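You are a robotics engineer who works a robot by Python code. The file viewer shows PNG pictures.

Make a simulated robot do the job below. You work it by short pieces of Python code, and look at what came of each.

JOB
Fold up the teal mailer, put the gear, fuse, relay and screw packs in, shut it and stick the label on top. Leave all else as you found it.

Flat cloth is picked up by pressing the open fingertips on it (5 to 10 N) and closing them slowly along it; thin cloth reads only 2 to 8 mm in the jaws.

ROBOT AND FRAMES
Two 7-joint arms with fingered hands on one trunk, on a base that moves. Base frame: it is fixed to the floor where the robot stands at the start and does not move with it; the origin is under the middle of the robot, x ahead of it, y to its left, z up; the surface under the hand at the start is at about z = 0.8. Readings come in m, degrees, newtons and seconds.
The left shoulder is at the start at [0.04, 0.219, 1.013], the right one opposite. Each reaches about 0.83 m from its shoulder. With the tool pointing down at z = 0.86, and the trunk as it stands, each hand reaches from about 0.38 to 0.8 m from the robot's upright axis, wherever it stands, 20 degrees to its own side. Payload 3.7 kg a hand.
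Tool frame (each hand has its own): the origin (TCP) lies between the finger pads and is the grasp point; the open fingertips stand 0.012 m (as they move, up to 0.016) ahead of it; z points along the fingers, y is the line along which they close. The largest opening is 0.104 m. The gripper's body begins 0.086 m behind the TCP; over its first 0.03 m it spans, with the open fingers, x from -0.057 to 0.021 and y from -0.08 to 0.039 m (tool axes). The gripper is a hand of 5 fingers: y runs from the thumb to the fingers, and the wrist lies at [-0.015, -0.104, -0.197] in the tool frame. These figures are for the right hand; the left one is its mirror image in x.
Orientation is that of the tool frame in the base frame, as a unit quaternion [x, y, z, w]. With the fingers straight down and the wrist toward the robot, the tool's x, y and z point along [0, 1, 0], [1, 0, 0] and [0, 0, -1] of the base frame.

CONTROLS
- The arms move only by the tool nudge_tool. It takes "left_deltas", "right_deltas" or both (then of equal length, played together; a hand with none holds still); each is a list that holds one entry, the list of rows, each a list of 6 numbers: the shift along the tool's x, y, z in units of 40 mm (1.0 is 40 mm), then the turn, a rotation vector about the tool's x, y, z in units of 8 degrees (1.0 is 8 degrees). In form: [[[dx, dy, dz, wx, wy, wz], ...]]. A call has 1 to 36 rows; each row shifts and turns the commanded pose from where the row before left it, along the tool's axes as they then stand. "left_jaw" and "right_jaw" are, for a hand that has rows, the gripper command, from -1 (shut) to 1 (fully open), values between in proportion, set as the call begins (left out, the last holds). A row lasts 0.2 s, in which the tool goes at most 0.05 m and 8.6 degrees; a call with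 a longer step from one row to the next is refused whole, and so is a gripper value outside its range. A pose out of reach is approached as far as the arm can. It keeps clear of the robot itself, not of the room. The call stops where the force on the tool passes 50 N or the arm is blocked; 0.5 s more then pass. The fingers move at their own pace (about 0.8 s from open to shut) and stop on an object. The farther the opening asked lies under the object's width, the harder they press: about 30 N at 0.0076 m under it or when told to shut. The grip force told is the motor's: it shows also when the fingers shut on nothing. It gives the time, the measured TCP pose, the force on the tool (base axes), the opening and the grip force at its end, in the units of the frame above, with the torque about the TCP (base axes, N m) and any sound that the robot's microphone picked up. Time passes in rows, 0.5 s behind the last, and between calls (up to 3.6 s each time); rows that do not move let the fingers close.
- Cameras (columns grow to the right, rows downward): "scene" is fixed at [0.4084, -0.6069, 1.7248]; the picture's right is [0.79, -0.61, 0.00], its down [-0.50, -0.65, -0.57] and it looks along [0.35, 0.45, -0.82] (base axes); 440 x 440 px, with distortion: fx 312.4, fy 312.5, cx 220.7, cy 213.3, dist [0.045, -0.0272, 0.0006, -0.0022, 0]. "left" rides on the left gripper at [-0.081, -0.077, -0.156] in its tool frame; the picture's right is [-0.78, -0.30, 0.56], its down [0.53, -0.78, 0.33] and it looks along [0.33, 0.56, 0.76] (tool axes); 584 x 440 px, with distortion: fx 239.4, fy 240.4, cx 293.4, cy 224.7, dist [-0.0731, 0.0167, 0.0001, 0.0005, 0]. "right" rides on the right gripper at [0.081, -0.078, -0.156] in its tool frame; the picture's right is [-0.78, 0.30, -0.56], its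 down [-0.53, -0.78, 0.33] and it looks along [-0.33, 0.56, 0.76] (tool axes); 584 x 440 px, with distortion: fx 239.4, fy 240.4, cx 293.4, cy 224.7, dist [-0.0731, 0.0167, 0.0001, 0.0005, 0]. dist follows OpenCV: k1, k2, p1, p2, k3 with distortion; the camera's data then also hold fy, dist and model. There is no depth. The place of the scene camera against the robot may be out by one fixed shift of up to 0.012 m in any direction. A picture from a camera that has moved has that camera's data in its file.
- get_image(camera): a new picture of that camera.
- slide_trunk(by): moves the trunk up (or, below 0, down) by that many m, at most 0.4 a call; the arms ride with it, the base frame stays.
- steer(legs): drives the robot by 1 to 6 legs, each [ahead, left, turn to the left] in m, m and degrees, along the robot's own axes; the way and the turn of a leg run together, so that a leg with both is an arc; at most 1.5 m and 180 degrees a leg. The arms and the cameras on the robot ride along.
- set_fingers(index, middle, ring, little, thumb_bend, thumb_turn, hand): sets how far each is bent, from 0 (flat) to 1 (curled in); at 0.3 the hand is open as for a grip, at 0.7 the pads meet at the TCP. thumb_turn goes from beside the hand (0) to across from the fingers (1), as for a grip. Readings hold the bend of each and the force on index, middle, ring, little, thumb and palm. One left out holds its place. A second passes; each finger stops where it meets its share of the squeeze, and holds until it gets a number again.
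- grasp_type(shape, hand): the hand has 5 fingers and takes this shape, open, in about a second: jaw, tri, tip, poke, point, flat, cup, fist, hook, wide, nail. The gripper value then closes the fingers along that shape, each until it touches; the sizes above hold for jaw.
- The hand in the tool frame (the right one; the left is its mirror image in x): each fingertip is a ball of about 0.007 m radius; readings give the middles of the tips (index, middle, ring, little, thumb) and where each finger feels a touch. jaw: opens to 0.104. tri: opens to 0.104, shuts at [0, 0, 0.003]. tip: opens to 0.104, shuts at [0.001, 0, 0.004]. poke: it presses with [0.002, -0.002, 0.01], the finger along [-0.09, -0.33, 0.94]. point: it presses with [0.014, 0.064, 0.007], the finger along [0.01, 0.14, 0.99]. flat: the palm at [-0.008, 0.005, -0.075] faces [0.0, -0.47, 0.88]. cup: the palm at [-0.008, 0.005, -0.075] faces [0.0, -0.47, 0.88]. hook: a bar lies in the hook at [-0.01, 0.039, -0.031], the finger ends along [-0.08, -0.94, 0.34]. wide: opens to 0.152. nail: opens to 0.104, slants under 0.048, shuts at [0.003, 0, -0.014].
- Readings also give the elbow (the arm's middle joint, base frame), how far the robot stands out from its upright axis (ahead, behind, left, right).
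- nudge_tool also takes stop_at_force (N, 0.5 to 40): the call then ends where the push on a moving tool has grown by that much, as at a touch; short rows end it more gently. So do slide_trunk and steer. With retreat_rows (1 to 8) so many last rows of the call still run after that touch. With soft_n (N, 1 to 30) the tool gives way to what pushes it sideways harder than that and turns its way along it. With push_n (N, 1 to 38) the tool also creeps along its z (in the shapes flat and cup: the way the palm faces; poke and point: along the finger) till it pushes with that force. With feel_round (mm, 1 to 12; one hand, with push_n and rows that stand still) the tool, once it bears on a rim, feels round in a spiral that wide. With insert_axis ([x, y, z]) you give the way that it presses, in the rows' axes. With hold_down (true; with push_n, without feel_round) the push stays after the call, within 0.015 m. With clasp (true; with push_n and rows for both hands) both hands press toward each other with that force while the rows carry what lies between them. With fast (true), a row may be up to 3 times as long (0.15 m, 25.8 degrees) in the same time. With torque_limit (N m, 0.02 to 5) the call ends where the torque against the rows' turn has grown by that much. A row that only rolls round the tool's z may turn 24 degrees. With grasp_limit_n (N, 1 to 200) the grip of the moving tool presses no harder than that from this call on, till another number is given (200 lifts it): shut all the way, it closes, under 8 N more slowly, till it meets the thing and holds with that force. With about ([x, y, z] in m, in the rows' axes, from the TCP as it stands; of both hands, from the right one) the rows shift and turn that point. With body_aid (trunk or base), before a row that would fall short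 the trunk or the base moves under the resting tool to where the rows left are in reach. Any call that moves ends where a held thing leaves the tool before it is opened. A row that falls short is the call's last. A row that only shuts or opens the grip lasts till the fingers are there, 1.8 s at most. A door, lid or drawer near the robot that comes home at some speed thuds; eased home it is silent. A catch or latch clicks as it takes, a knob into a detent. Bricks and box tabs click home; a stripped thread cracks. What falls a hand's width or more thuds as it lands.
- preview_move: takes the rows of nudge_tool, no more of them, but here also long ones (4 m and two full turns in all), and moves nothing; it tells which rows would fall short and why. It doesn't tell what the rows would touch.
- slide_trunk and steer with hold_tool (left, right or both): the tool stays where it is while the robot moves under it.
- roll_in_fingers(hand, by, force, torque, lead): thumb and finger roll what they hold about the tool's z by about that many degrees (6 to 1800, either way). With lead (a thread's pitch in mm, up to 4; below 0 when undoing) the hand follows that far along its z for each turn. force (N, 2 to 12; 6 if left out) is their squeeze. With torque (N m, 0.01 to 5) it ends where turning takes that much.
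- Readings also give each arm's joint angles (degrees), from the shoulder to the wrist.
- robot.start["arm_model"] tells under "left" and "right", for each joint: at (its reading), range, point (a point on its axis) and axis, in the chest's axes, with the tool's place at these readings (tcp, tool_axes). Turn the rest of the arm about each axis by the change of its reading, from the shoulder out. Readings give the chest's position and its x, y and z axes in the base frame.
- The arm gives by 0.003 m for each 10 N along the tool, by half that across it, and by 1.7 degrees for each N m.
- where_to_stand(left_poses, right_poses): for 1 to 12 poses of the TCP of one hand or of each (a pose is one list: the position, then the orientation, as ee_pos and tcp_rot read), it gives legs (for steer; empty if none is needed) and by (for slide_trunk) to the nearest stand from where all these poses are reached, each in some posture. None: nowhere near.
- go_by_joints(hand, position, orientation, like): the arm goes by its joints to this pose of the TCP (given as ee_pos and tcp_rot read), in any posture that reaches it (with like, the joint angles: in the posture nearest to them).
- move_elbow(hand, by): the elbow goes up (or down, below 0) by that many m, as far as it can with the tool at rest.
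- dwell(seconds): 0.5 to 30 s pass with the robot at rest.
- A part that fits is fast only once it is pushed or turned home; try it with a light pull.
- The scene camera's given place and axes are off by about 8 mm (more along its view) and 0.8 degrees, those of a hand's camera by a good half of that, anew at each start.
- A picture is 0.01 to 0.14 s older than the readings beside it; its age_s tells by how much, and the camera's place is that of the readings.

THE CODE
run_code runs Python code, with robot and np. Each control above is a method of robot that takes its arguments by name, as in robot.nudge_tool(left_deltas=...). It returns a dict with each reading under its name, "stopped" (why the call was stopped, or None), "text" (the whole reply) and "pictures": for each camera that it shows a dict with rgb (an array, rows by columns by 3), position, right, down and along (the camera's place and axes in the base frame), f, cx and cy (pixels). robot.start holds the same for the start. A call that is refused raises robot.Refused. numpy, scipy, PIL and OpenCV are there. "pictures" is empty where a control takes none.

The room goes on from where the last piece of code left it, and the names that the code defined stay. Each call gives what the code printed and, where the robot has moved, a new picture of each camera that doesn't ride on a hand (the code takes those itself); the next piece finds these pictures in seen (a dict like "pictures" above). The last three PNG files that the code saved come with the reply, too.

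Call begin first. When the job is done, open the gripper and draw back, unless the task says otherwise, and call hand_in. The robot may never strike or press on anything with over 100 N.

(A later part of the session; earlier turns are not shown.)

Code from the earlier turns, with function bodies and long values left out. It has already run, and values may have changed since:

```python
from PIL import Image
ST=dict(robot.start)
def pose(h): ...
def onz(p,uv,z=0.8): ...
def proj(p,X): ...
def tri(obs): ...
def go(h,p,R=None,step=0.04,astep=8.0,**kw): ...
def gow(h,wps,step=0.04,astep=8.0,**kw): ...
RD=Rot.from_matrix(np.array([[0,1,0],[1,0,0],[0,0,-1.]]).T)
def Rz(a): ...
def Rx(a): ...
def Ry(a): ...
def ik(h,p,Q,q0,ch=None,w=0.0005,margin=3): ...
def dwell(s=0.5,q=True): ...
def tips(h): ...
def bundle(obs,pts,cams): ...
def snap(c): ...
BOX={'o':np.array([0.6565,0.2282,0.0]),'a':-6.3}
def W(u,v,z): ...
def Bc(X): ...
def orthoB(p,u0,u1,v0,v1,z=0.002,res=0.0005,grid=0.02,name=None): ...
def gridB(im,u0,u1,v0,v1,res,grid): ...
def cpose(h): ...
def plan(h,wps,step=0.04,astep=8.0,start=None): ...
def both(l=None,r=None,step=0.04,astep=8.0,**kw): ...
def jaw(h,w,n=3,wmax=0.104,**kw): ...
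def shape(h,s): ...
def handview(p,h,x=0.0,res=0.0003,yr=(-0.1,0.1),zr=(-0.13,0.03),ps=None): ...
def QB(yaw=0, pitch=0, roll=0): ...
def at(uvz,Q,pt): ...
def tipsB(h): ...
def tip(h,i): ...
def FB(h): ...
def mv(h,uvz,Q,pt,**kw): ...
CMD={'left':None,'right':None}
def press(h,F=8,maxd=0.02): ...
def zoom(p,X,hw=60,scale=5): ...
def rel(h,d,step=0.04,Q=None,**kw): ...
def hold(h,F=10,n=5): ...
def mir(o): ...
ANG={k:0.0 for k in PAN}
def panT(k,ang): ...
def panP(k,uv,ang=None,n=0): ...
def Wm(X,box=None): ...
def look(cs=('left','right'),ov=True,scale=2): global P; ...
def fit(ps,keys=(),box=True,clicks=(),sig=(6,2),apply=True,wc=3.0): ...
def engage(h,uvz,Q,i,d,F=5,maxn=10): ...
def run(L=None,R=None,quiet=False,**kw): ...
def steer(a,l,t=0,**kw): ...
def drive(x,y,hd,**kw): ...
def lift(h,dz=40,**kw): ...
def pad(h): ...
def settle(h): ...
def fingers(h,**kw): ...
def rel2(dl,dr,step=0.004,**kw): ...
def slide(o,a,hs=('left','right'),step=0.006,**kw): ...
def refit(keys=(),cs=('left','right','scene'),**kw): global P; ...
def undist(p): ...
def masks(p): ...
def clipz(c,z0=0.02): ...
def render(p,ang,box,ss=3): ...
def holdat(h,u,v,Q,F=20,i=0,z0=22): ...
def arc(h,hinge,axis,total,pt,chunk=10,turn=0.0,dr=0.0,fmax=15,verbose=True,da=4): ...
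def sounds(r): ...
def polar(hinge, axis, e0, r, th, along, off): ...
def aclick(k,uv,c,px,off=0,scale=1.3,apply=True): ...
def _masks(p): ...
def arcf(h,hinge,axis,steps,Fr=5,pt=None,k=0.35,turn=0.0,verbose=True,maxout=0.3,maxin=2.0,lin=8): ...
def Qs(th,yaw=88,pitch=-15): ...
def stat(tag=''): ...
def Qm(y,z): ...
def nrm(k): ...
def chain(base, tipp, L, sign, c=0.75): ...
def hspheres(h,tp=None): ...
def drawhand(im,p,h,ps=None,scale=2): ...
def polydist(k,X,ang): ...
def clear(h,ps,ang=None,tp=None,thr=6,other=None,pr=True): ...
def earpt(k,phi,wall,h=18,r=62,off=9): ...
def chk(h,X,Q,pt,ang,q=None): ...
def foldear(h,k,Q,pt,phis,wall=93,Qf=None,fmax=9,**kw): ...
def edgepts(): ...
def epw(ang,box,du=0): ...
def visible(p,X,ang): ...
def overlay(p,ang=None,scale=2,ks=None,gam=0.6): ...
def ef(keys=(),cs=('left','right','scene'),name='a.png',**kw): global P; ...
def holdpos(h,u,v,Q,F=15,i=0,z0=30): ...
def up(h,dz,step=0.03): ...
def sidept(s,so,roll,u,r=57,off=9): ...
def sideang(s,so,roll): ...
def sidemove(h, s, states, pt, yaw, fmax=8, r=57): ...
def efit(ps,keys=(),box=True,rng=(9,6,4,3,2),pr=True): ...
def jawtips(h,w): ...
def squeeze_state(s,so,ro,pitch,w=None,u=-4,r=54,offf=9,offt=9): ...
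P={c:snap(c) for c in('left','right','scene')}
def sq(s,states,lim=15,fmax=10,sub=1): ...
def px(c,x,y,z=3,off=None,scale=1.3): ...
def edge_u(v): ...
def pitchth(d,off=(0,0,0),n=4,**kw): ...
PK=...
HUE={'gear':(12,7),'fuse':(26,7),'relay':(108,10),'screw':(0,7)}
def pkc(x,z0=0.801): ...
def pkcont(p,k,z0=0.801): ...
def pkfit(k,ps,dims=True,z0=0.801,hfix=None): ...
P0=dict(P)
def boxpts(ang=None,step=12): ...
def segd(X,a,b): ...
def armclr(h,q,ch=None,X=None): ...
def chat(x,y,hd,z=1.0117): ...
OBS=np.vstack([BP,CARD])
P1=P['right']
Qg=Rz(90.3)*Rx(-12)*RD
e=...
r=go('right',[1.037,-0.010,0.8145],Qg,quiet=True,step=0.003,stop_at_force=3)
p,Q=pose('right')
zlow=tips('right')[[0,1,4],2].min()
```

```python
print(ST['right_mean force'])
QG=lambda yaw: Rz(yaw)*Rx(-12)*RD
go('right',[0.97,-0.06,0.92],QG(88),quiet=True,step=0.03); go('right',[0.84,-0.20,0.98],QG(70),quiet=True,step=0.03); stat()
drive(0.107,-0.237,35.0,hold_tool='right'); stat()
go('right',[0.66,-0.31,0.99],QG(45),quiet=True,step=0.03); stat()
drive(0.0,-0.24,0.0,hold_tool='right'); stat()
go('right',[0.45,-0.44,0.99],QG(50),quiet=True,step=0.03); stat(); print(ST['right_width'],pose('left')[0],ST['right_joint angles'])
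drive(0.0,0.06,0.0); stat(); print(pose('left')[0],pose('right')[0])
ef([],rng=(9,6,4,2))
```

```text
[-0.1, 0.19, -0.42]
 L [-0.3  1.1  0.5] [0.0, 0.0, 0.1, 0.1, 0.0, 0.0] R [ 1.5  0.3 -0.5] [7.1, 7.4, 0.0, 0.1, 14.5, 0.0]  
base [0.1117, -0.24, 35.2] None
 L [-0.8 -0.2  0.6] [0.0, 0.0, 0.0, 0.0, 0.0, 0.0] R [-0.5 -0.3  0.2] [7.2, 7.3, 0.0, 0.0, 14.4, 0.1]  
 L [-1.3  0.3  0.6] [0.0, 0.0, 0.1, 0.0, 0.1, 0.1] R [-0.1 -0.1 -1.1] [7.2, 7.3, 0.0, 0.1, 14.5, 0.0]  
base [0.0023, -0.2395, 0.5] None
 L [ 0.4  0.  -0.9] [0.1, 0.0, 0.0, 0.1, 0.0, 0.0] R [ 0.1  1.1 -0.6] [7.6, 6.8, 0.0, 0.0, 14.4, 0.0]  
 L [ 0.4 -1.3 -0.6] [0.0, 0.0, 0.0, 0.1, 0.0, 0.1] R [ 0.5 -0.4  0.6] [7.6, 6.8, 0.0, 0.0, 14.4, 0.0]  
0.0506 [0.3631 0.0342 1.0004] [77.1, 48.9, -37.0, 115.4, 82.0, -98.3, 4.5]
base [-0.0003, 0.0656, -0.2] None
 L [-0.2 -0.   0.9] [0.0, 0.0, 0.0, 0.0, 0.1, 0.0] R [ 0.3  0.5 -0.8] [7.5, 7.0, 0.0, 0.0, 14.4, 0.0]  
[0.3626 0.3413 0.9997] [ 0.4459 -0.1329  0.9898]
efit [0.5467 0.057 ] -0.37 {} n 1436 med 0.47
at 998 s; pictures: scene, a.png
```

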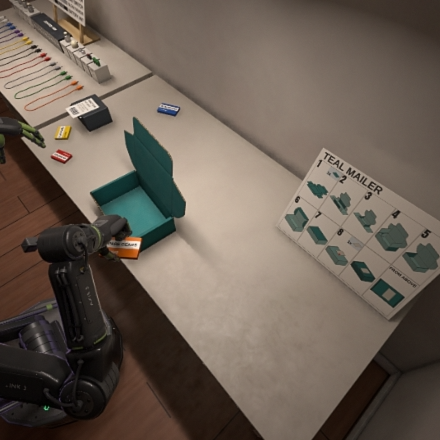

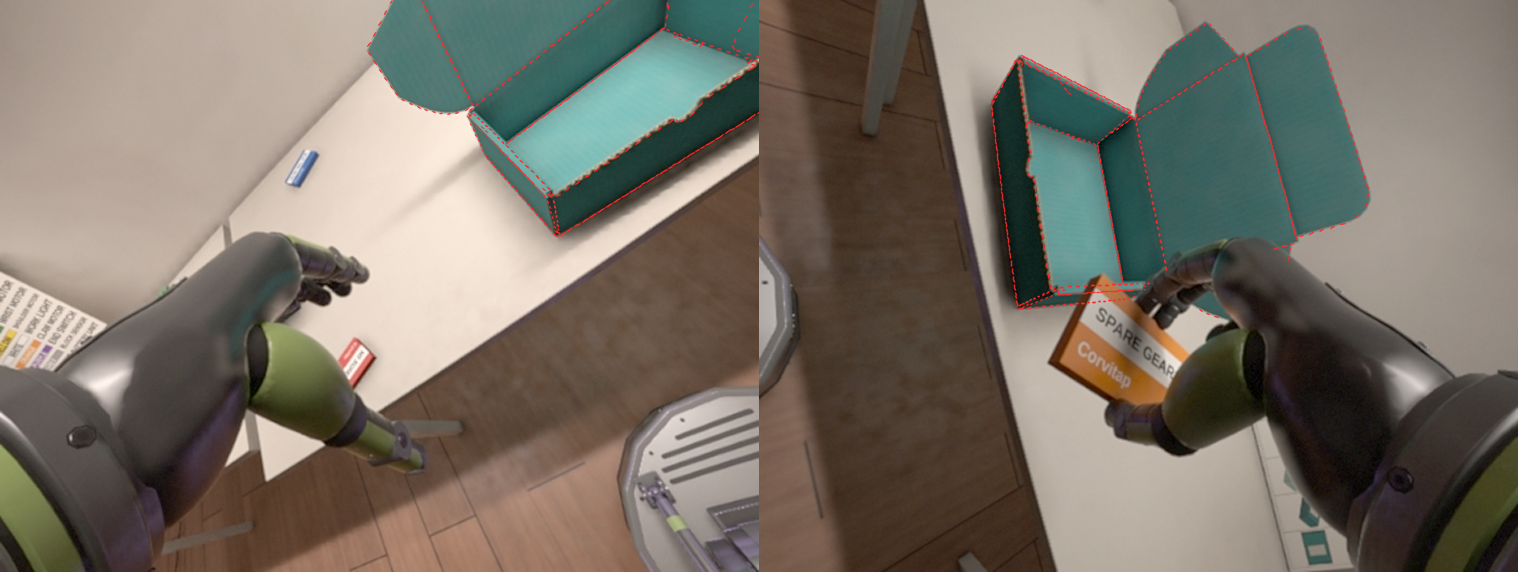

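```python
Qp=QG(90+BOX['a']); q=ST['right_joint angles']
for v in(-56,-50):
  for z in(130,60,19): q=chk('right',(17,v,z),Qp,(0,0,0),ANG,q)
```

```text
[ 17 -56 130] [ 78.  21. -45.  74.  84. -90. -47.] 0.0 
[ 17 -56  60] [ 70.  23. -47.  78.  82. -84. -49.] 0.0 
[ 17 -56  19] [ 65.  23. -48.  78.  80. -81. -51.] 0.0 
[ 17 -50 130] [ 78.  20. -45.  74.  84. -90. -46.] 0.0 
[ 17 -50  60] [ 70.  22. -47.  77.  81. -84. -49.] 0.0 
[ 17 -50  19] [ 66.  23. -48.  78.  80. -81. -51.] 0.0
at 998 s; pictures: none, as the robot has not moved
```

```python
def place(h,u,v,z,Q,w,wmax=0.104):
    # z: expected TCP height (mm over table) at touch-down
    mv(h,(u-15,v,140),Q,(0,0,0),quiet=True,step=0.03); mv(h,(u,v,110),Q,(0,0,0),quiet=True,step=0.02); stat()
    mv(h,(u,v,z+12),Q,(0,0,0),quiet=True,step=0.015,stop_at_force=6); stat()
    if ST['stopped']: print('early stop'); return False
    r=mv(h,(u,v,z-3),Q,(0,0,0),quiet=True,step=0.002,stop_at_force=2.5); stat(); print(Bc(pose(h)[0])*1000)
    return True
place('right',17,-54,18.5,Qp,0.07)
ef([],rng=(4,2))
```

```text
L [ 1.  -0.4  0.1] [0.0, 0.1, 0.1, 0.0, 0.0, 0.0] R [ 0.3  0.3 -0.2] [7.5, 6.9, 0.1, 0.0, 14.5, 0.1]  
 L [-0.2 -0.5  1. ] [0.0, 0.0, 0.0, 0.0, 0.0, 0.0] R [-0.2  1.1 -0.5] [7.6, 6.9, 0.1, 0.1, 14.5, 0.0]  
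 L [-0.6  0.1 -0.3] [0.0, 0.0, 0.1, 0.0, 0.0, 0.0] R [0.2 0.3 0.4] [7.4, 6.9, 0.0, 0.1, 14.7, 0.0]  
[ 14.3199 -54.8609  16.7   ]
efit [0.547 0.057] -0.29 {} n 1097 med 0.49
at 1007 s; pictures: scene, a.png
```

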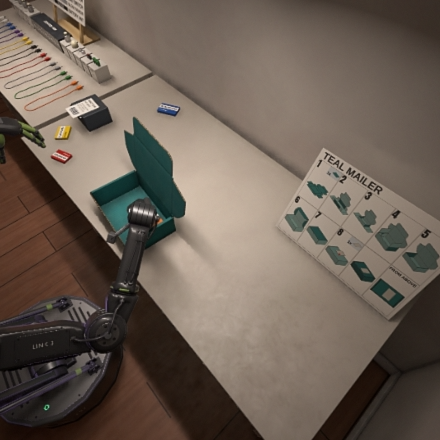

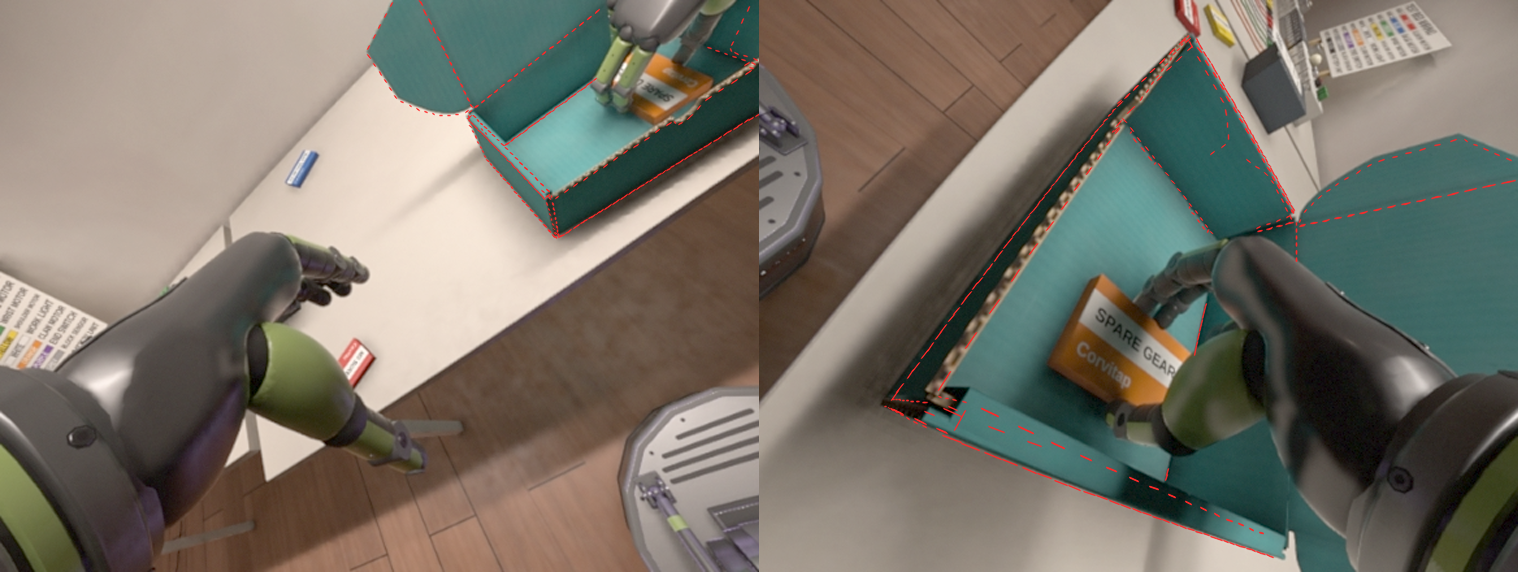

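```python
r=rel('right',(0,0,-3),step=0.001,stop_at_force=2.0,quiet=True); stat(); print(Bc(pose('right')[0])*1000)
jaw('right',0.068,n=4,quiet=True); stat()
rel('right',(0,4,40),step=0.012,quiet=True); stat(); rel('right',(-10,0,90),step=0.03,quiet=True); stat()
go('right',[0.42,-0.17,0.99],QB(30),quiet=True)
ef([],rng=(4,2))
```

```text
L [0.4 0.1 0. ] [0.1, 0.1, 0.0, 0.0, 0.0, 0.1] R [0.2 0.3 0.2] [7.4, 6.9, 0.1, 0.0, 14.8, 0.0] stopped in row 3 (right hand): the force on the tool changed by as much as was asked; the commanded pose now lies on the row's line, as far along as the tool got 
[ 14.0598 -54.8574  16.8   ]
 L [0.1 0.7 1.1] [0.1, 0.0, 0.1, 0.0, 0.0, 0.1] R [ 0.1 -0.1 -1.4] [0.0, 0.0, 0.0, 0.0, 0.0, 0.0]  
 L [-0.8  1.   0.9] [0.0, 0.1, 0.1, 0.0, 0.0, 0.0] R [-0.1  0.7 -0.1] [0.0, 0.1, 0.0, 0.1, 0.0, 0.0]  
 L [-0.5 -0.5  0.2] [0.0, 0.0, 0.1, 0.1, 0.0, 0.1] R [-0.3 -0.   0.1] [0.1, 0.1, 0.0, 0.1, 0.0, 0.0]  
efit [0.546  0.0559] -0.44 {} n 1437 med 0.43
at 1014 s; pictures: scene, a.png
```

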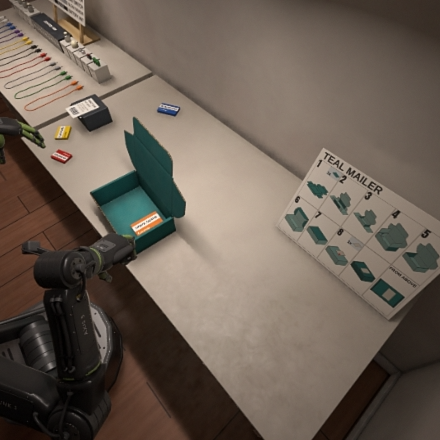

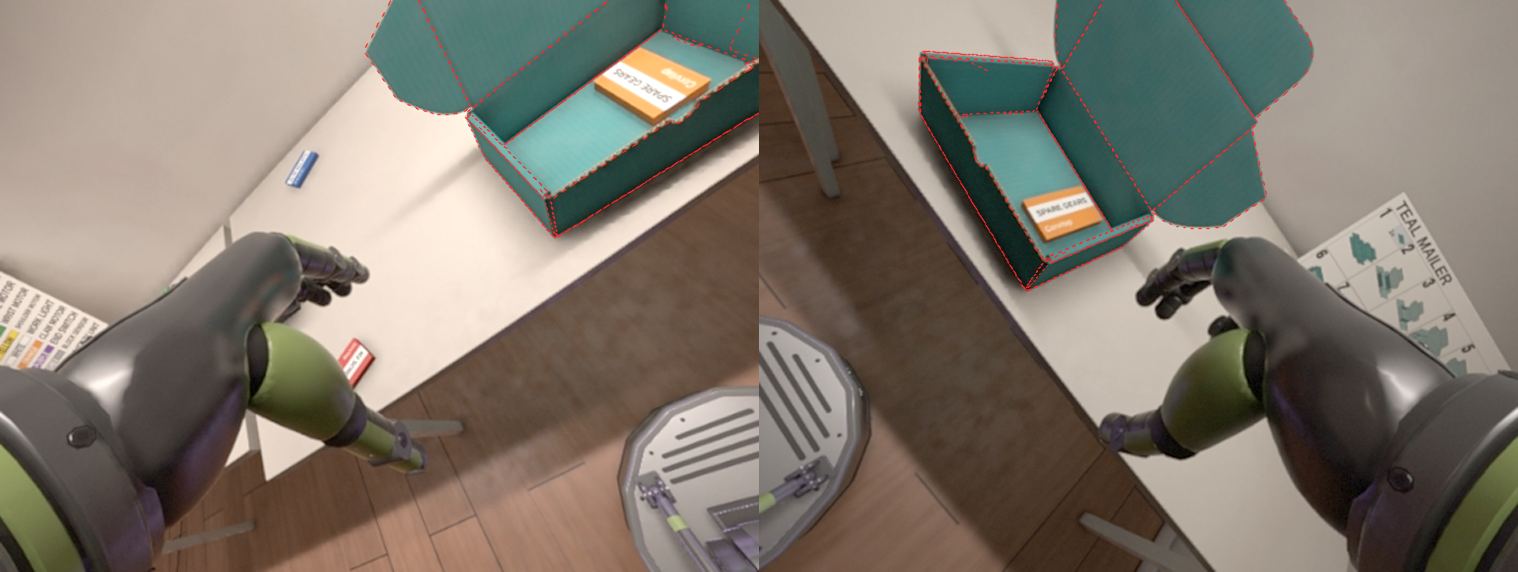

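```python
shape('left','tri')
go('right',[0.36,-0.2,1.0],QB(20),quiet=True)
drive(0.0,0.30,0.0)
go('left',[0.44,0.66,0.96],Rz(-10)*RD,quiet=True); V1=snap('left')
go('left',[0.50,0.53,0.99],Rz(55)*RD,quiet=True); V2=snap('left')
print(ST['left_joint angles'])
Image.fromarray(overlay(V1,ks=[1])).save('a.png'); Image.fromarray(overlay(V2,ks=[1])).save('b.png')
```

```text
base [-0.0006, 0.2995, -0.3] None
[114.9, 38.3, -90.5, 98.6, 75.6, -115.4, 105.6]
at 1022 s; pictures: scene, a.png, b.png
```

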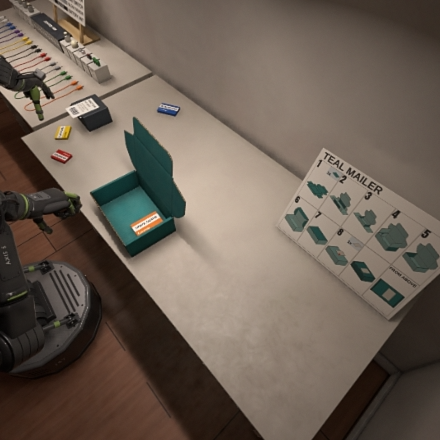

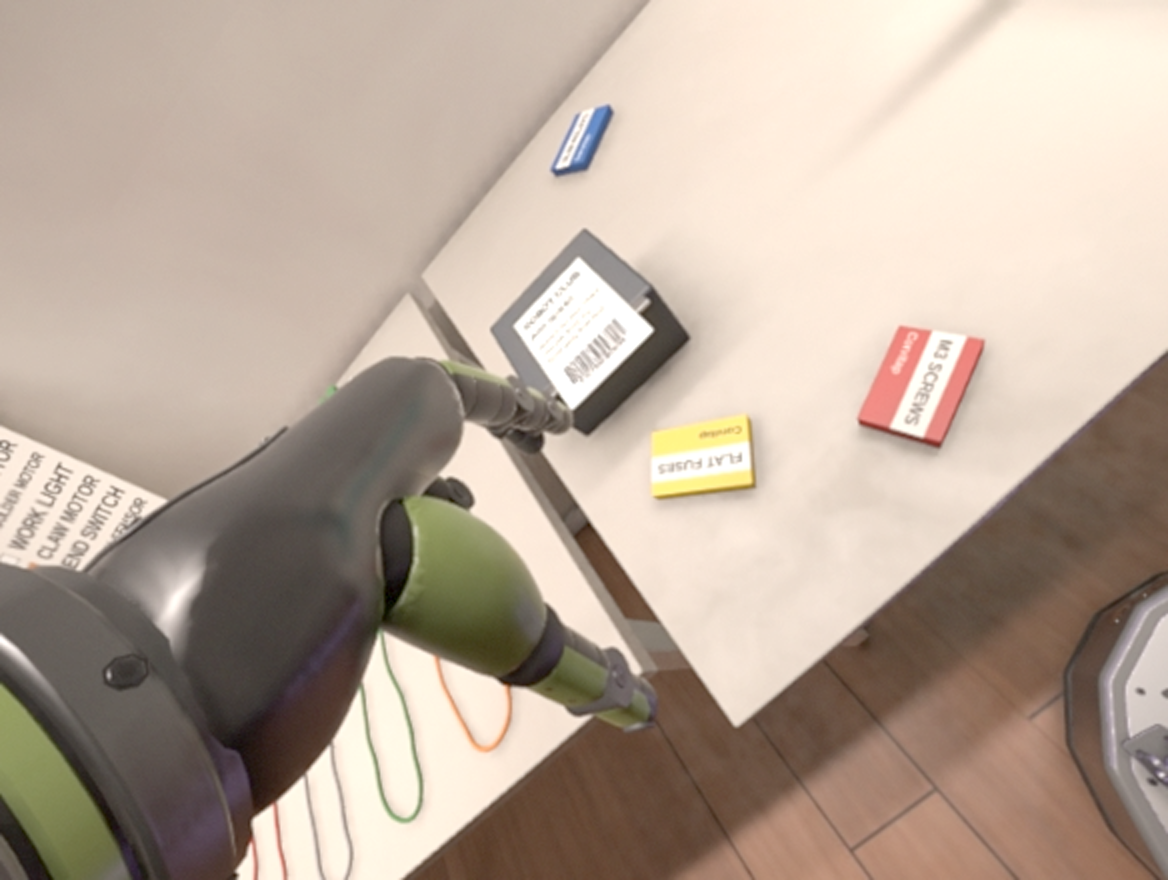

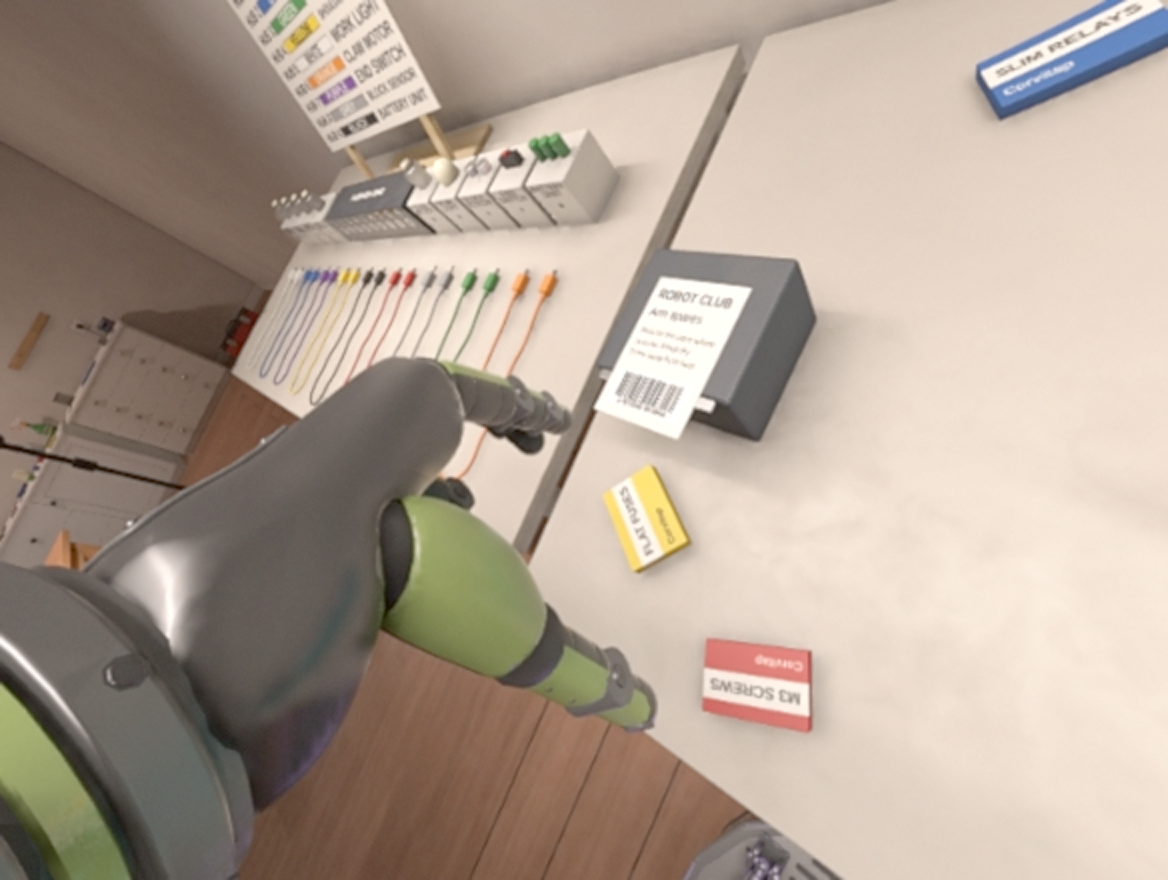

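```python
h2=lambda x,y:(np.array([x,y])+0.5)/2-0.5
V0=P0['left']
LB={}
for nm,ob in {'FR':[(V1,h2(580,257)),(V2,h2(751,289)),(V0,h2(568,274))],'FL':[(V1,h2(513,327)),(V2,h2(661,278)),(V0,h2(503,302))],'NR':[(V1,h2(654,329)),(V2,h2(677,438)),(V0,h2(560,388))],'NL':[(V1,h2(573,409)),(V2,h2(595,408))],
  'dFR':[(V1,h2(585,229)),(V2,h2(797,260)),(V0,h2(589,247))],'dFL':[(V1,h2(491,329)),(V2,h2(657,250)),(V0,h2(497,289))],'dNR':[(V1,h2(651,285)),(V2,h2(729,403)),(V0,h2(583,347))],'dNRb':[(V1,h2(690,338)),(V2,h2(759,440)),(V0,h2(626,381))]}.items():
    X,e=tri(ob); LB[nm]=X; print(nm,X.round(4),np.round(e,1))
ims=[]
PK['relay']=[0.948,0.48,-57,87,45,14]
for k in ['fuse','screw']: ims+=pkfit(k,[V1,V2,V0])
HUE['relay']=(112,22)
ims2=pkfit('relay',[V1,V0,P0['scene']])
Image.fromarray(np.vstack([np.hstack(ims[:3]),np.hstack(ims[3:6]),np.hstack(ims2)])).save('a.png')
Image.fromarray(np.hstack([zoom(V1,LB['NR'][None],45,7),zoom(V2,LB['NR'][None],45,7)])).save('b.png')
```

```text
FR [0.6861 0.5811 0.8776] [0.1 0.6 0.5]
FL [0.686  0.659  0.8771] [0.4 0.6 0.2]
NR [0.573  0.5801 0.8767] [1.  1.  1.4]
NL [0.5721 0.6551 0.8775] [0.1 0.1]
dFR [0.7132 0.5624 0.8739] [0.3 0.5 0.6]
dFL [0.7126 0.678  0.8732] [0.4 0.9 0.9]
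dNR [0.6063 0.5603 0.8751] [1.  0.5 1.2]
dNRb [0.6085 0.5605 0.8037] [0.  0.3 0.3]
fuse [ 0.5175  0.6152 54.9323 69.2448 49.3164 16.2351] ['left', 'left', 'left'] rms 0.51
screw [  0.4595   0.4877 -64.483   64.7993  45.6727  14.4311] ['left', 'left', 'left'] rms 0.33
relay [  0.9461   0.4729 -59.6413  89.2312  33.5286   3.4897] ['left', 'left', 'scene'] rms 1.32
at 1022 s; pictures: a.png, b.png
```

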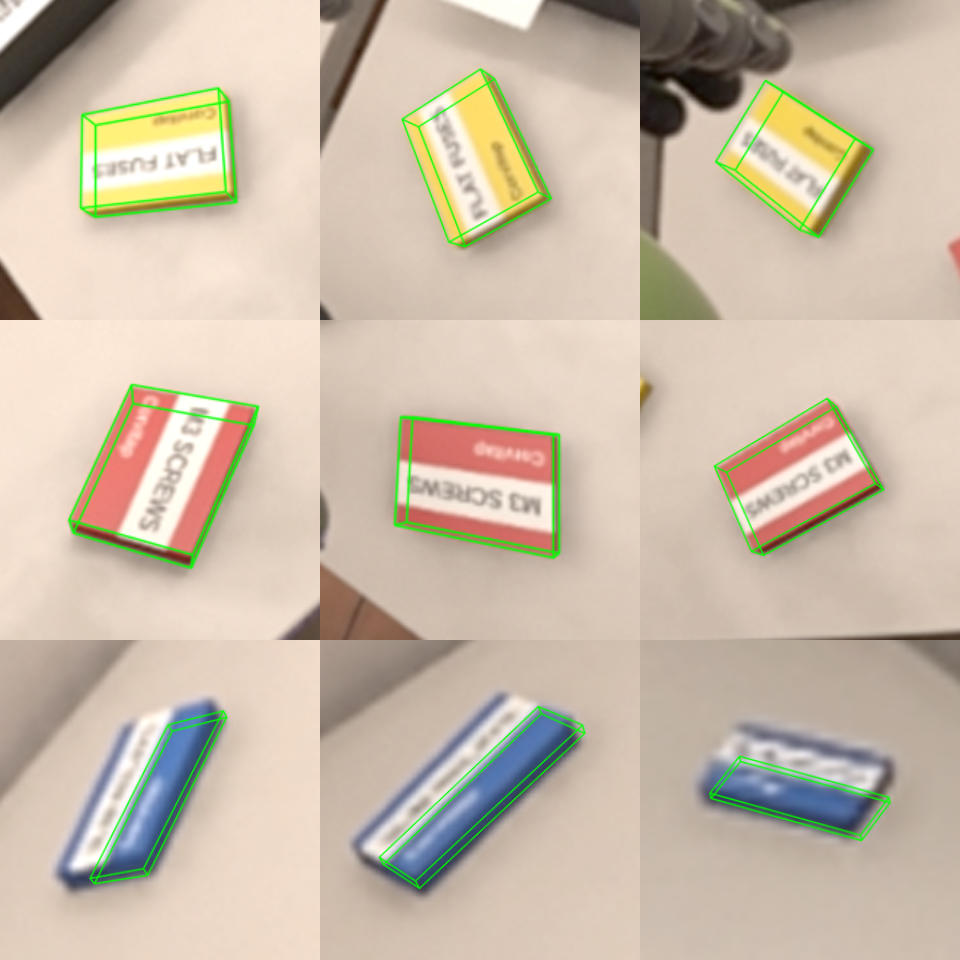

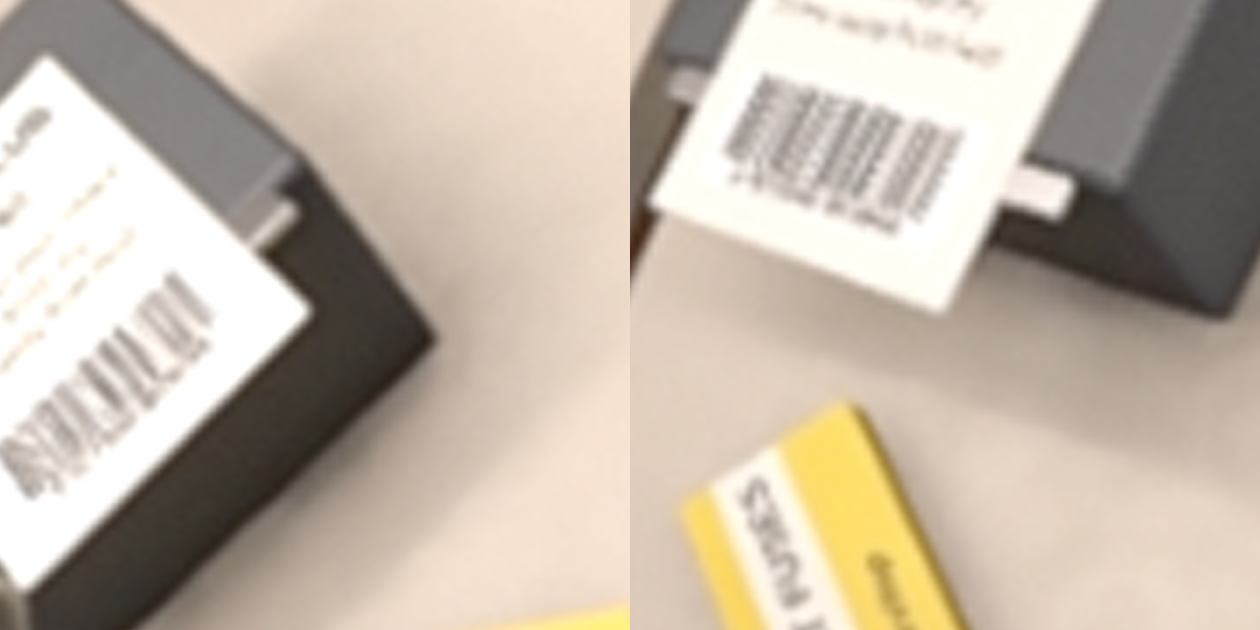

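```python
LABP=np.array([(x,y,0.877) for x in np.linspace(0.572,0.686,24) for y in np.linspace(0.580,0.658,16)]+[(0.605,y,z) for y in np.linspace(0.56,0.678,20) for z in np.linspace(0.80,0.875,12)])
def tritips(h,w):
    f=w/0.104; T=np.array([[0.0096,0.0582,0.0028],[-0.0092,0.0589,0.0043],[-0.0247,-0.0087,-0.0485],[-0.0377,-0.0084,-0.0556],[-0.0005,-0.0593,0.0014]])
    T[[0,1,4],1]=np.array([1,1,-1])*(w/2+0.0075); T[[0,1,4],2]+=0.002
    return T*[1 if h=='right' else -1,1,1]
def objclr(h,p,Q,X,tp=None):
    C,Rr,nm=hspheres(h,tp); Xw=p+Q.apply(C); D=np.linalg.norm(Xw[:,None]-X[None],axis=2).min(1)-Rr; i=D.argmin(); return round(D[i]*1000),nm[i]
f=PK['fuse']; e55=Rz(f[2]).apply([1,0,0])
for h in('left','right'):
  for roll in(0,12,24):
    for off in(0,-0.012):
        Q=Rz(f[2]-90)*Rx(roll)*RD; p=np.array([f[0],f[1],0.816])+off*e55
        print(h,roll,off,(Q.apply([0,0,-1])@e55).round(2),[objclr(h,p+[0,0,dz],Q,LABP,tritips(h,0.064)) for dz in(0,0.02,0.04,0.06)])
```

```text
left 0 0 0.0 [(3, 'little1'), (-1, 'middle1'), (-1, 'middle2'), (4, 'middle2')]
left 0 -0.012 0.0 [(9, 'little1'), (6, 'middle1'), (6, 'middle2'), (9, 'middle2')]
left 12 0 -0.21 [(11, 'little1'), (3, 'middle1'), (2, 'middle2'), (6, 'middle2')]
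left 12 -0.012 -0.21 [(18, 'little1'), (9, 'middle1'), (9, 'middle2'), (11, 'middle2')]
left 24 0 -0.41 [(17, 'middle1'), (7, 'middle1'), (4, 'middle2'), (7, 'middle3')]
left 24 -0.012 -0.41 [(25, 'little1'), (15, 'middle1'), (11, 'middle2'), (13, 'middle2')]
right 0 0 0.0 [(10, 'index1'), (6, 'index1'), (6, 'index2'), (8, 'index3')]
right 0 -0.012 0.0 [(17, 'index1'), (13, 'index1'), (12, 'index2'), (15, 'index3')]
right 12 0 -0.21 [(16, 'index1'), (10, 'index1'), (8, 'index2'), (9, 'index3')]
right 12 -0.012 -0.21 [(23, 'index1'), (16, 'index1'), (15, 'index2'), (16, 'index3')]
right 24 0 -0.41 [(23, 'index1'), (14, 'index1'), (10, 'index2'), (9, 'index3')]
right 24 -0.012 -0.41 [(29, 'index1'), (21, 'index1'), (17, 'index2'), (16, 'index3')]
at 1022 s; pictures: none, as the robot has not moved
```

```python
Qf=Rz(f[2]-90)*Rx(12)*RD; pf=np.array([f[0],f[1],0.8165])-0.012*e55
T=tritips('left',0.066); print((pf+Qf.apply(T))[[0,1,4]].round(4))
for off,dz in((-0.05,0.09),(-0.035,0.04),(-0.015,0.02),(0,0.005),(0,0)): print(objclr('left',pf+off*e55+[0,0,dz],Qf,LABP,T),ik('left',pf+off*e55+[0,0,dz],Qf,ST['left_joint angles'])[0].round())
go('left',[0.46,0.56,0.99],Rz(0)*RD,quiet=True,left_jaw=2*0.066/0.104-1)
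go('left',pf-0.05*e55+[0,0,0.10],Qf,quiet=True)
go('left',pf-0.03*e55+[0,0,0.035],Qf,quiet=True,step=0.02); stat()
look(('left',),ov=False); ims=pkfit('fuse',[P['left']],dims=False); print(tips('left')[[0,1,4]])
```

```text
[[0.5389 0.5752 0.8098]
 [0.5497 0.5905 0.8123]
 [0.4782 0.6296 0.8133]]
(58, 'middle3') [103.  68. -89. 115.  82. -66.  11.]
(38, 'middle2') [100.  70. -95. 114.  77. -58.  10.]
(22, 'middle1') [ 98.  70. -96. 111.  77. -55.   7.]
(15, 'middle1') [ 96.  70. -97. 108.  77. -52.   4.]
(17, 'middle1') [ 96.  70. -98. 108.  77. -51.   4.]
 L [ 0.3  0.  -0.3] [0.1, 0.0, 0.0, 0.1, 0.0, 0.1] R [ 0.3 -0.9  0.2] [0.0, 0.0, 0.0, 0.1, 0.0, 0.0]  
fuse [ 0.532   0.6183 49.4936 69.2448 49.3164 16.2351] ['left'] rms 23.68
[[0.5226 0.5531 0.8454]
 [0.533  0.5668 0.8486]
 [0.4619 0.6056 0.8481]]
at 1027 s; pictures: scene, left.png
```

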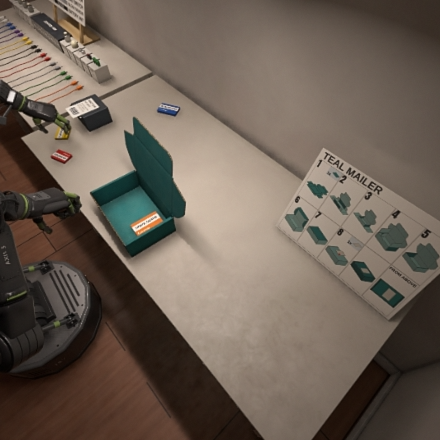

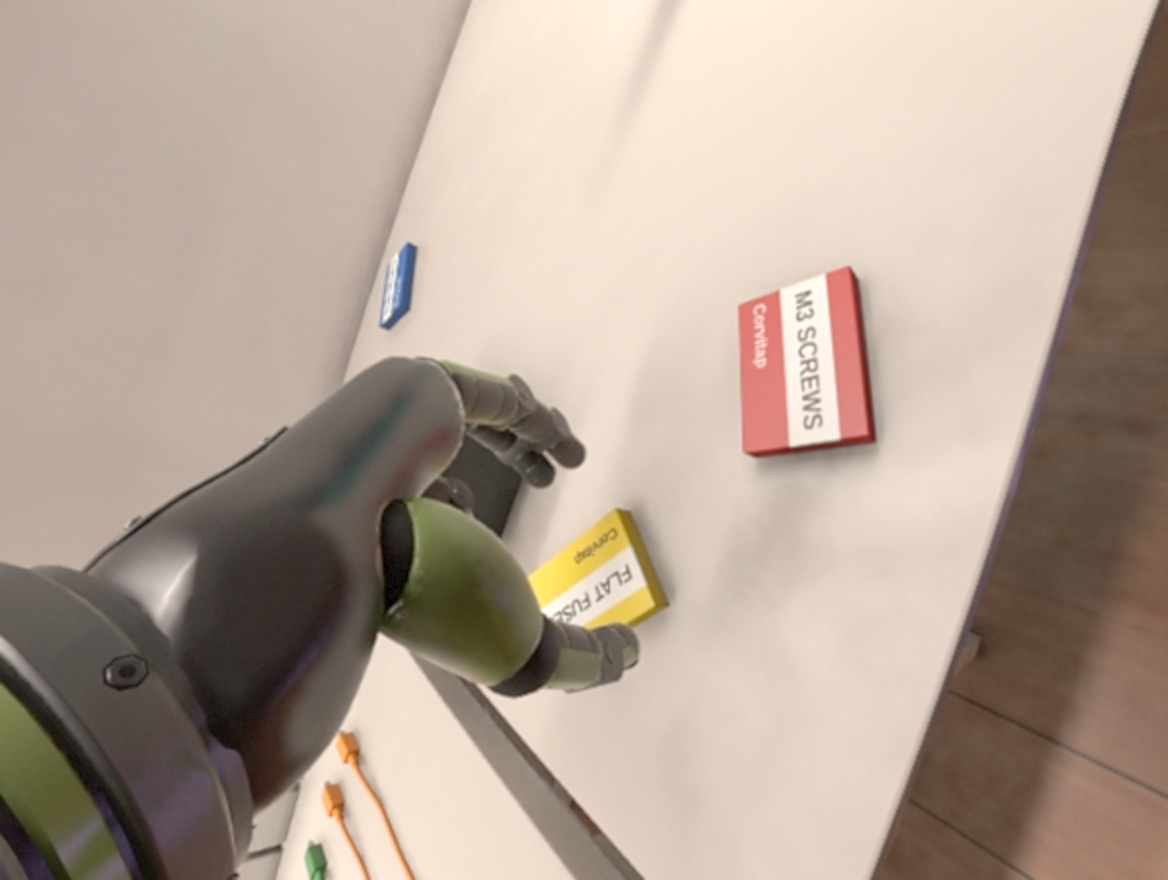

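```python
PK['fuse']=[0.5175,0.6152,54.93,69.2,49.3,16.2]
print((proj(P['left'],pkc(PK['fuse']))*2).round())
go('left',pf-0.012*e55+[0,0,0.008],Qf,quiet=True,step=0.01,stop_at_force=4); stat()
go('left',pf+[0,0,-0.0005],Qf,quiet=True,step=0.004,stop_at_force=4); stat(); print(tips('left')[[0,1,4]])
jaw('left',0.0,n=5,quiet=True,grasp_limit_n=15); stat(); print(ST['left_width'],tips('left')[[0,1,4]]); zg=pose('left')[0][2]-0.801
gow('left',[(pf+[0,0,0.005]-0.003*e55,Qf),(pf-0.035*e55+[0,0,0.035],Qf)],step=0.008,quiet=True)
go('left',pf-0.06*e55+[0,0,0.12],Qf,quiet=True,step=0.03); dwell(1.5); print(ST['left_mean force'],ST['left_width'],zg)
look(('left',),ov=False)
```

```text
[[569. 667.]
 [668. 610.]
 [629. 515.]
 [544. 579.]
 [545. 670.]
 [646. 611.]
 [607. 511.]
 [522. 578.]]
 L [ 0.4  0.2 -0.3] [0.0, 0.0, 0.1, 0.0, 0.1, 0.0] R [ 0.4 -0.5 -1.2] [0.0, 0.0, 0.1, 0.0, 0.0, 0.0]  
 L [-0.3  0.2  0.6] [0.0, 0.0, 0.0, 0.0, 0.0, 0.0] R [ 0.3 -0.2 -0.1] [0.0, 0.1, 0.0, 0.0, 0.0, 0.1]  
[[0.5379 0.5767 0.8095]
 [0.5483 0.5904 0.8127]
 [0.4772 0.6292 0.8122]]
 L [ 0.9 -1.9  5.3] [6.1, 4.7, 0.0, 0.0, 17.7, 0.0] R [-0.3  0.1 -0.7] [0.0, 0.0, 0.0, 0.0, 0.0, 0.0]  
0.0352 [[0.5273 0.5834 0.8157]
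 [0.5347 0.5989 0.8193]
 [0.4899 0.6204 0.819 ]]
[0.16, 0.25, 0.12] 0.0001 0.019999999999999907
at 1037 s; pictures: scene, left.png
```

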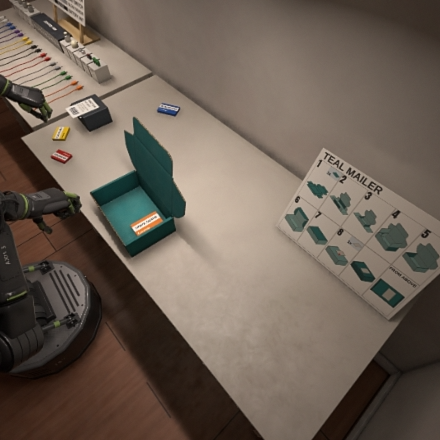

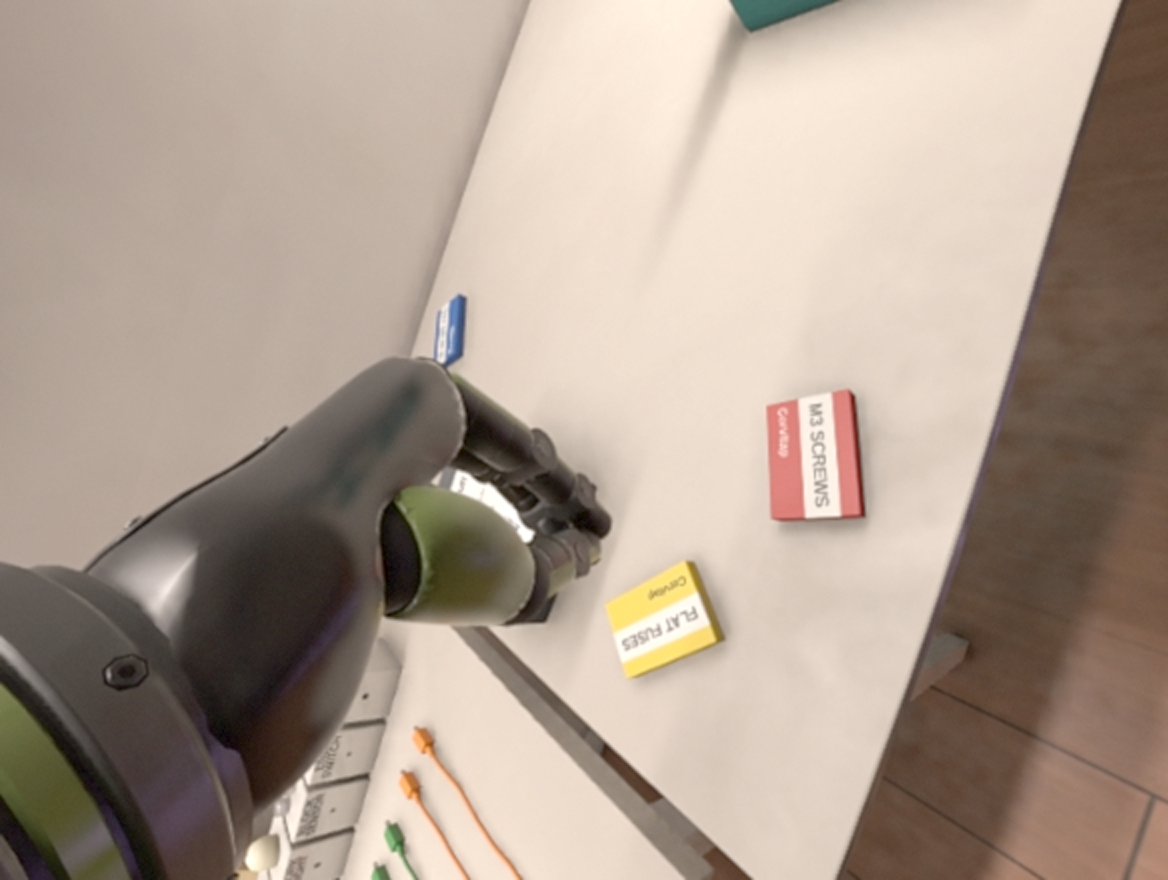

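```python
HUE['fuse']=(26,4)
ims=pkfit('fuse',[P['left']],dims=False); Image.fromarray(ims[0]).save('a.png')
f=PK['fuse']; e55=Rz(f[2]).apply([1,0,0])
jaw('left',0.066,quiet=True); T=np.array(ST['left_fingertips']); print(T)
for w in(0.056,0.047):
    jaw('left',w,quiet=True); print(w,ST['left_width'],np.array(ST['left_fingertips'])[[0,1,4]].round(4).tolist())
jaw('left',0.066,quiet=True)
for roll in(0,4):
    for off in(-0.004,-0.012):
        Q=Rz(f[2]-90)*Rx(roll)*RD; p=np.array([f[0],f[1],0.8135])+off*e55
        print(roll,off,[objclr('left',p+[0,0,dz]-dz*e55,Q,LABP,T) for dz in(0,0.01,0.02,0.04)])
```

```text
fuse [ 0.5124  0.6188 49.6694 69.2    49.3    16.2   ] ['left'] rms 2.41
[[-0.0078  0.0402  0.0045]
 [ 0.0095  0.0404  0.0045]
 [ 0.0252 -0.007  -0.0556]
 [ 0.0375 -0.0075 -0.0615]
 [-0.0003 -0.0408  0.0032]]
0.056 0.0561 [[-0.0078, 0.0351, 0.0038], [0.0082, 0.0348, 0.0036], [0.0004, -0.0361, 0.003]]
0.047 0.0469 [[-0.0086, 0.0314, 0.0029], [0.0086, 0.0295, 0.0038], [-0.0001, -0.0311, 0.0036]]
0 -0.004 [(9, 'little1'), (17, 'little1'), (21, 'middle1'), (38, 'middle2')]
0 -0.012 [(14, 'little1'), (22, 'middle1'), (28, 'middle1'), (46, 'middle2')]
4 -0.004 [(12, 'little1'), (19, 'middle1'), (23, 'middle1'), (40, 'middle2')]
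4 -0.012 [(17, 'little1'), (24, 'middle1'), (30, 'middle1'), (48, 'middle2')]
at 1042 s; pictures: scene, a.png
```

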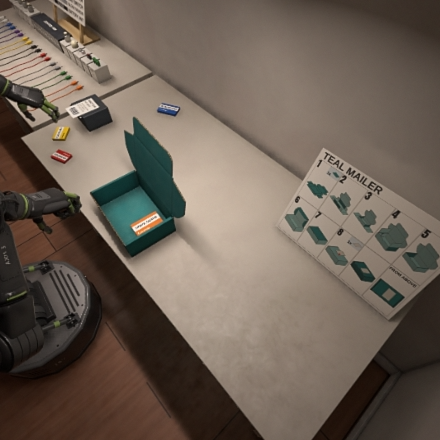

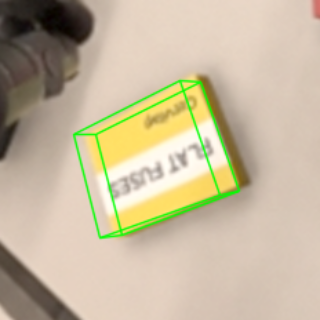

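```python
HUE['fuse']=(24,7)
ims=pkfit('fuse',[P['left']],dims=False); Image.fromarray(ims[0]).save('a.png')
f=PK['fuse']; e55=Rz(f[2]).apply([1,0,0])
Qf=Rz(f[2]-90)*Rx(1)*RD; pf=np.array([f[0],f[1],0.8135])-0.009*e55
print([objclr('left',pf+[0,0,dz]-dz*e55,Qf,LABP,T) for dz in(0,0.01,0.02,0.04)])
go('left',pf-0.04*e55+[0,0,0.04],Qf,quiet=True,step=0.025)
go('left',pf-0.006*e55+[0,0,0.006],Qf,quiet=True,step=0.01,stop_at_force=4); stat()
go('left',pf+[0,0,-0.004],Qf,quiet=True,step=0.002,stop_at_force=2.5); stat(); print(tips('left')[[0,1,4]])
look(('left',),ov=False)
```

```text
fuse [ 0.5078  0.6144 51.9596 69.2    49.3    16.2   ] ['left'] rms 0.31
[(18, 'little1'), (24, 'middle1'), (29, 'middle1'), (47, 'middle2')]
 L [0.1 0.1 0.5] [0.1, 0.0, 0.0, 0.0, 0.0, 0.1] R [-0.3  0.1  0.3] [0.0, 0.0, 0.0, 0.1, 0.1, 0.0]  
 L [-0.1  0.5  0.4] [0.0, 0.2, 0.0, 0.0, 0.0, 0.0] R [-0.1  0.6 -0.5] [0.1, 0.1, 0.1, 0.0, 0.1, 0.0] stopped in row 6 (left hand): the force on the tool changed by as much as was asked; the commanded pose now lies on the row's line, as far along as the tool got 
[[0.5281 0.5761 0.8085]
 [0.5388 0.5901 0.8079]
 [0.4695 0.6332 0.8085]]
at 1047 s; pictures: scene, a.png, left.png
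```

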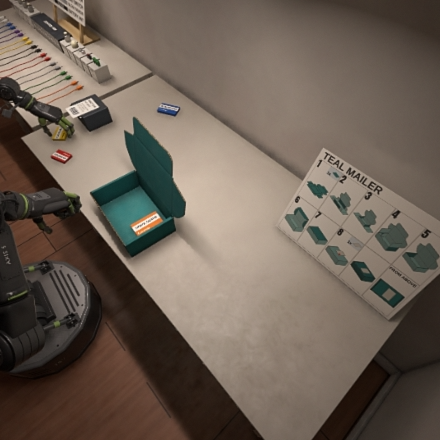

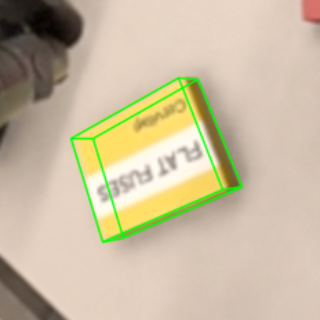

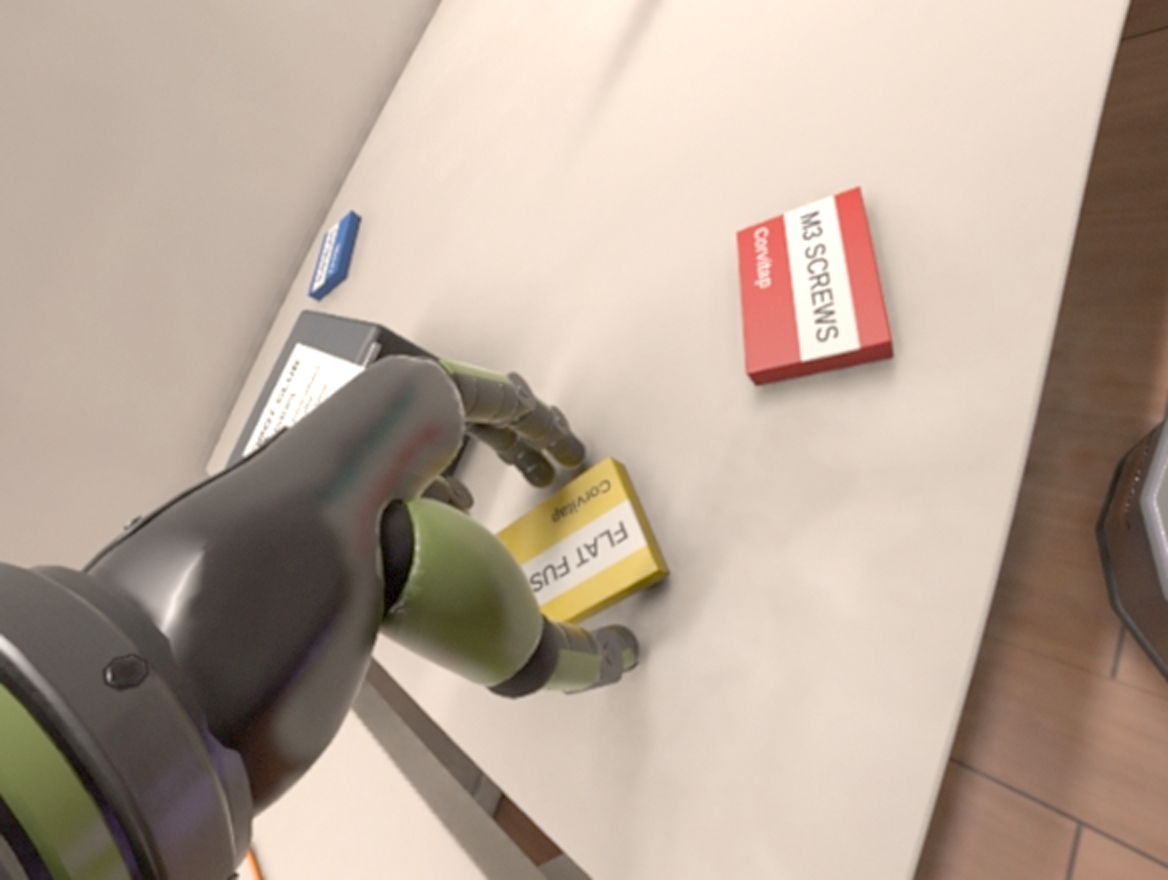

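```python
jaw('left',0.036,n=6,quiet=True,grasp_limit_n=8); stat(); print(ST['left_width'],tips('left')[[0,1,4]]); zg=pose('left')[0][2]-0.801
if ST['left_width']>0.042:
    p,Q=cpose('left')
    gow('left',[(p+[0,0,0.006]-0.003*e55,Q),(p-0.035*e55+[0,0,0.035],Q)],step=0.008,quiet=True)
    go('left',p-0.06*e55+[0,0,0.12],Q,quiet=True,step=0.03); dwell(1.5); print(ST['left_mean force'],ST['left_width'],zg)
look(('left',),ov=False)
```

```text
L [-0.8 -0.   0.7] [4.5, 3.7, 0.0, 0.1, 7.9, 0.1] R [ 0.3 -0.2 -0.1] [0.0, 0.1, 0.0, 0.0, 0.0, 0.1]  
0.0437 [[0.5167 0.5837 0.8073]
 [0.5296 0.5969 0.8084]
 [0.4759 0.6282 0.8091]]
[0.13, 0.0, -0.2] 0.0441 0.01079999999999992
at 1053 s; pictures: scene, left.png
```

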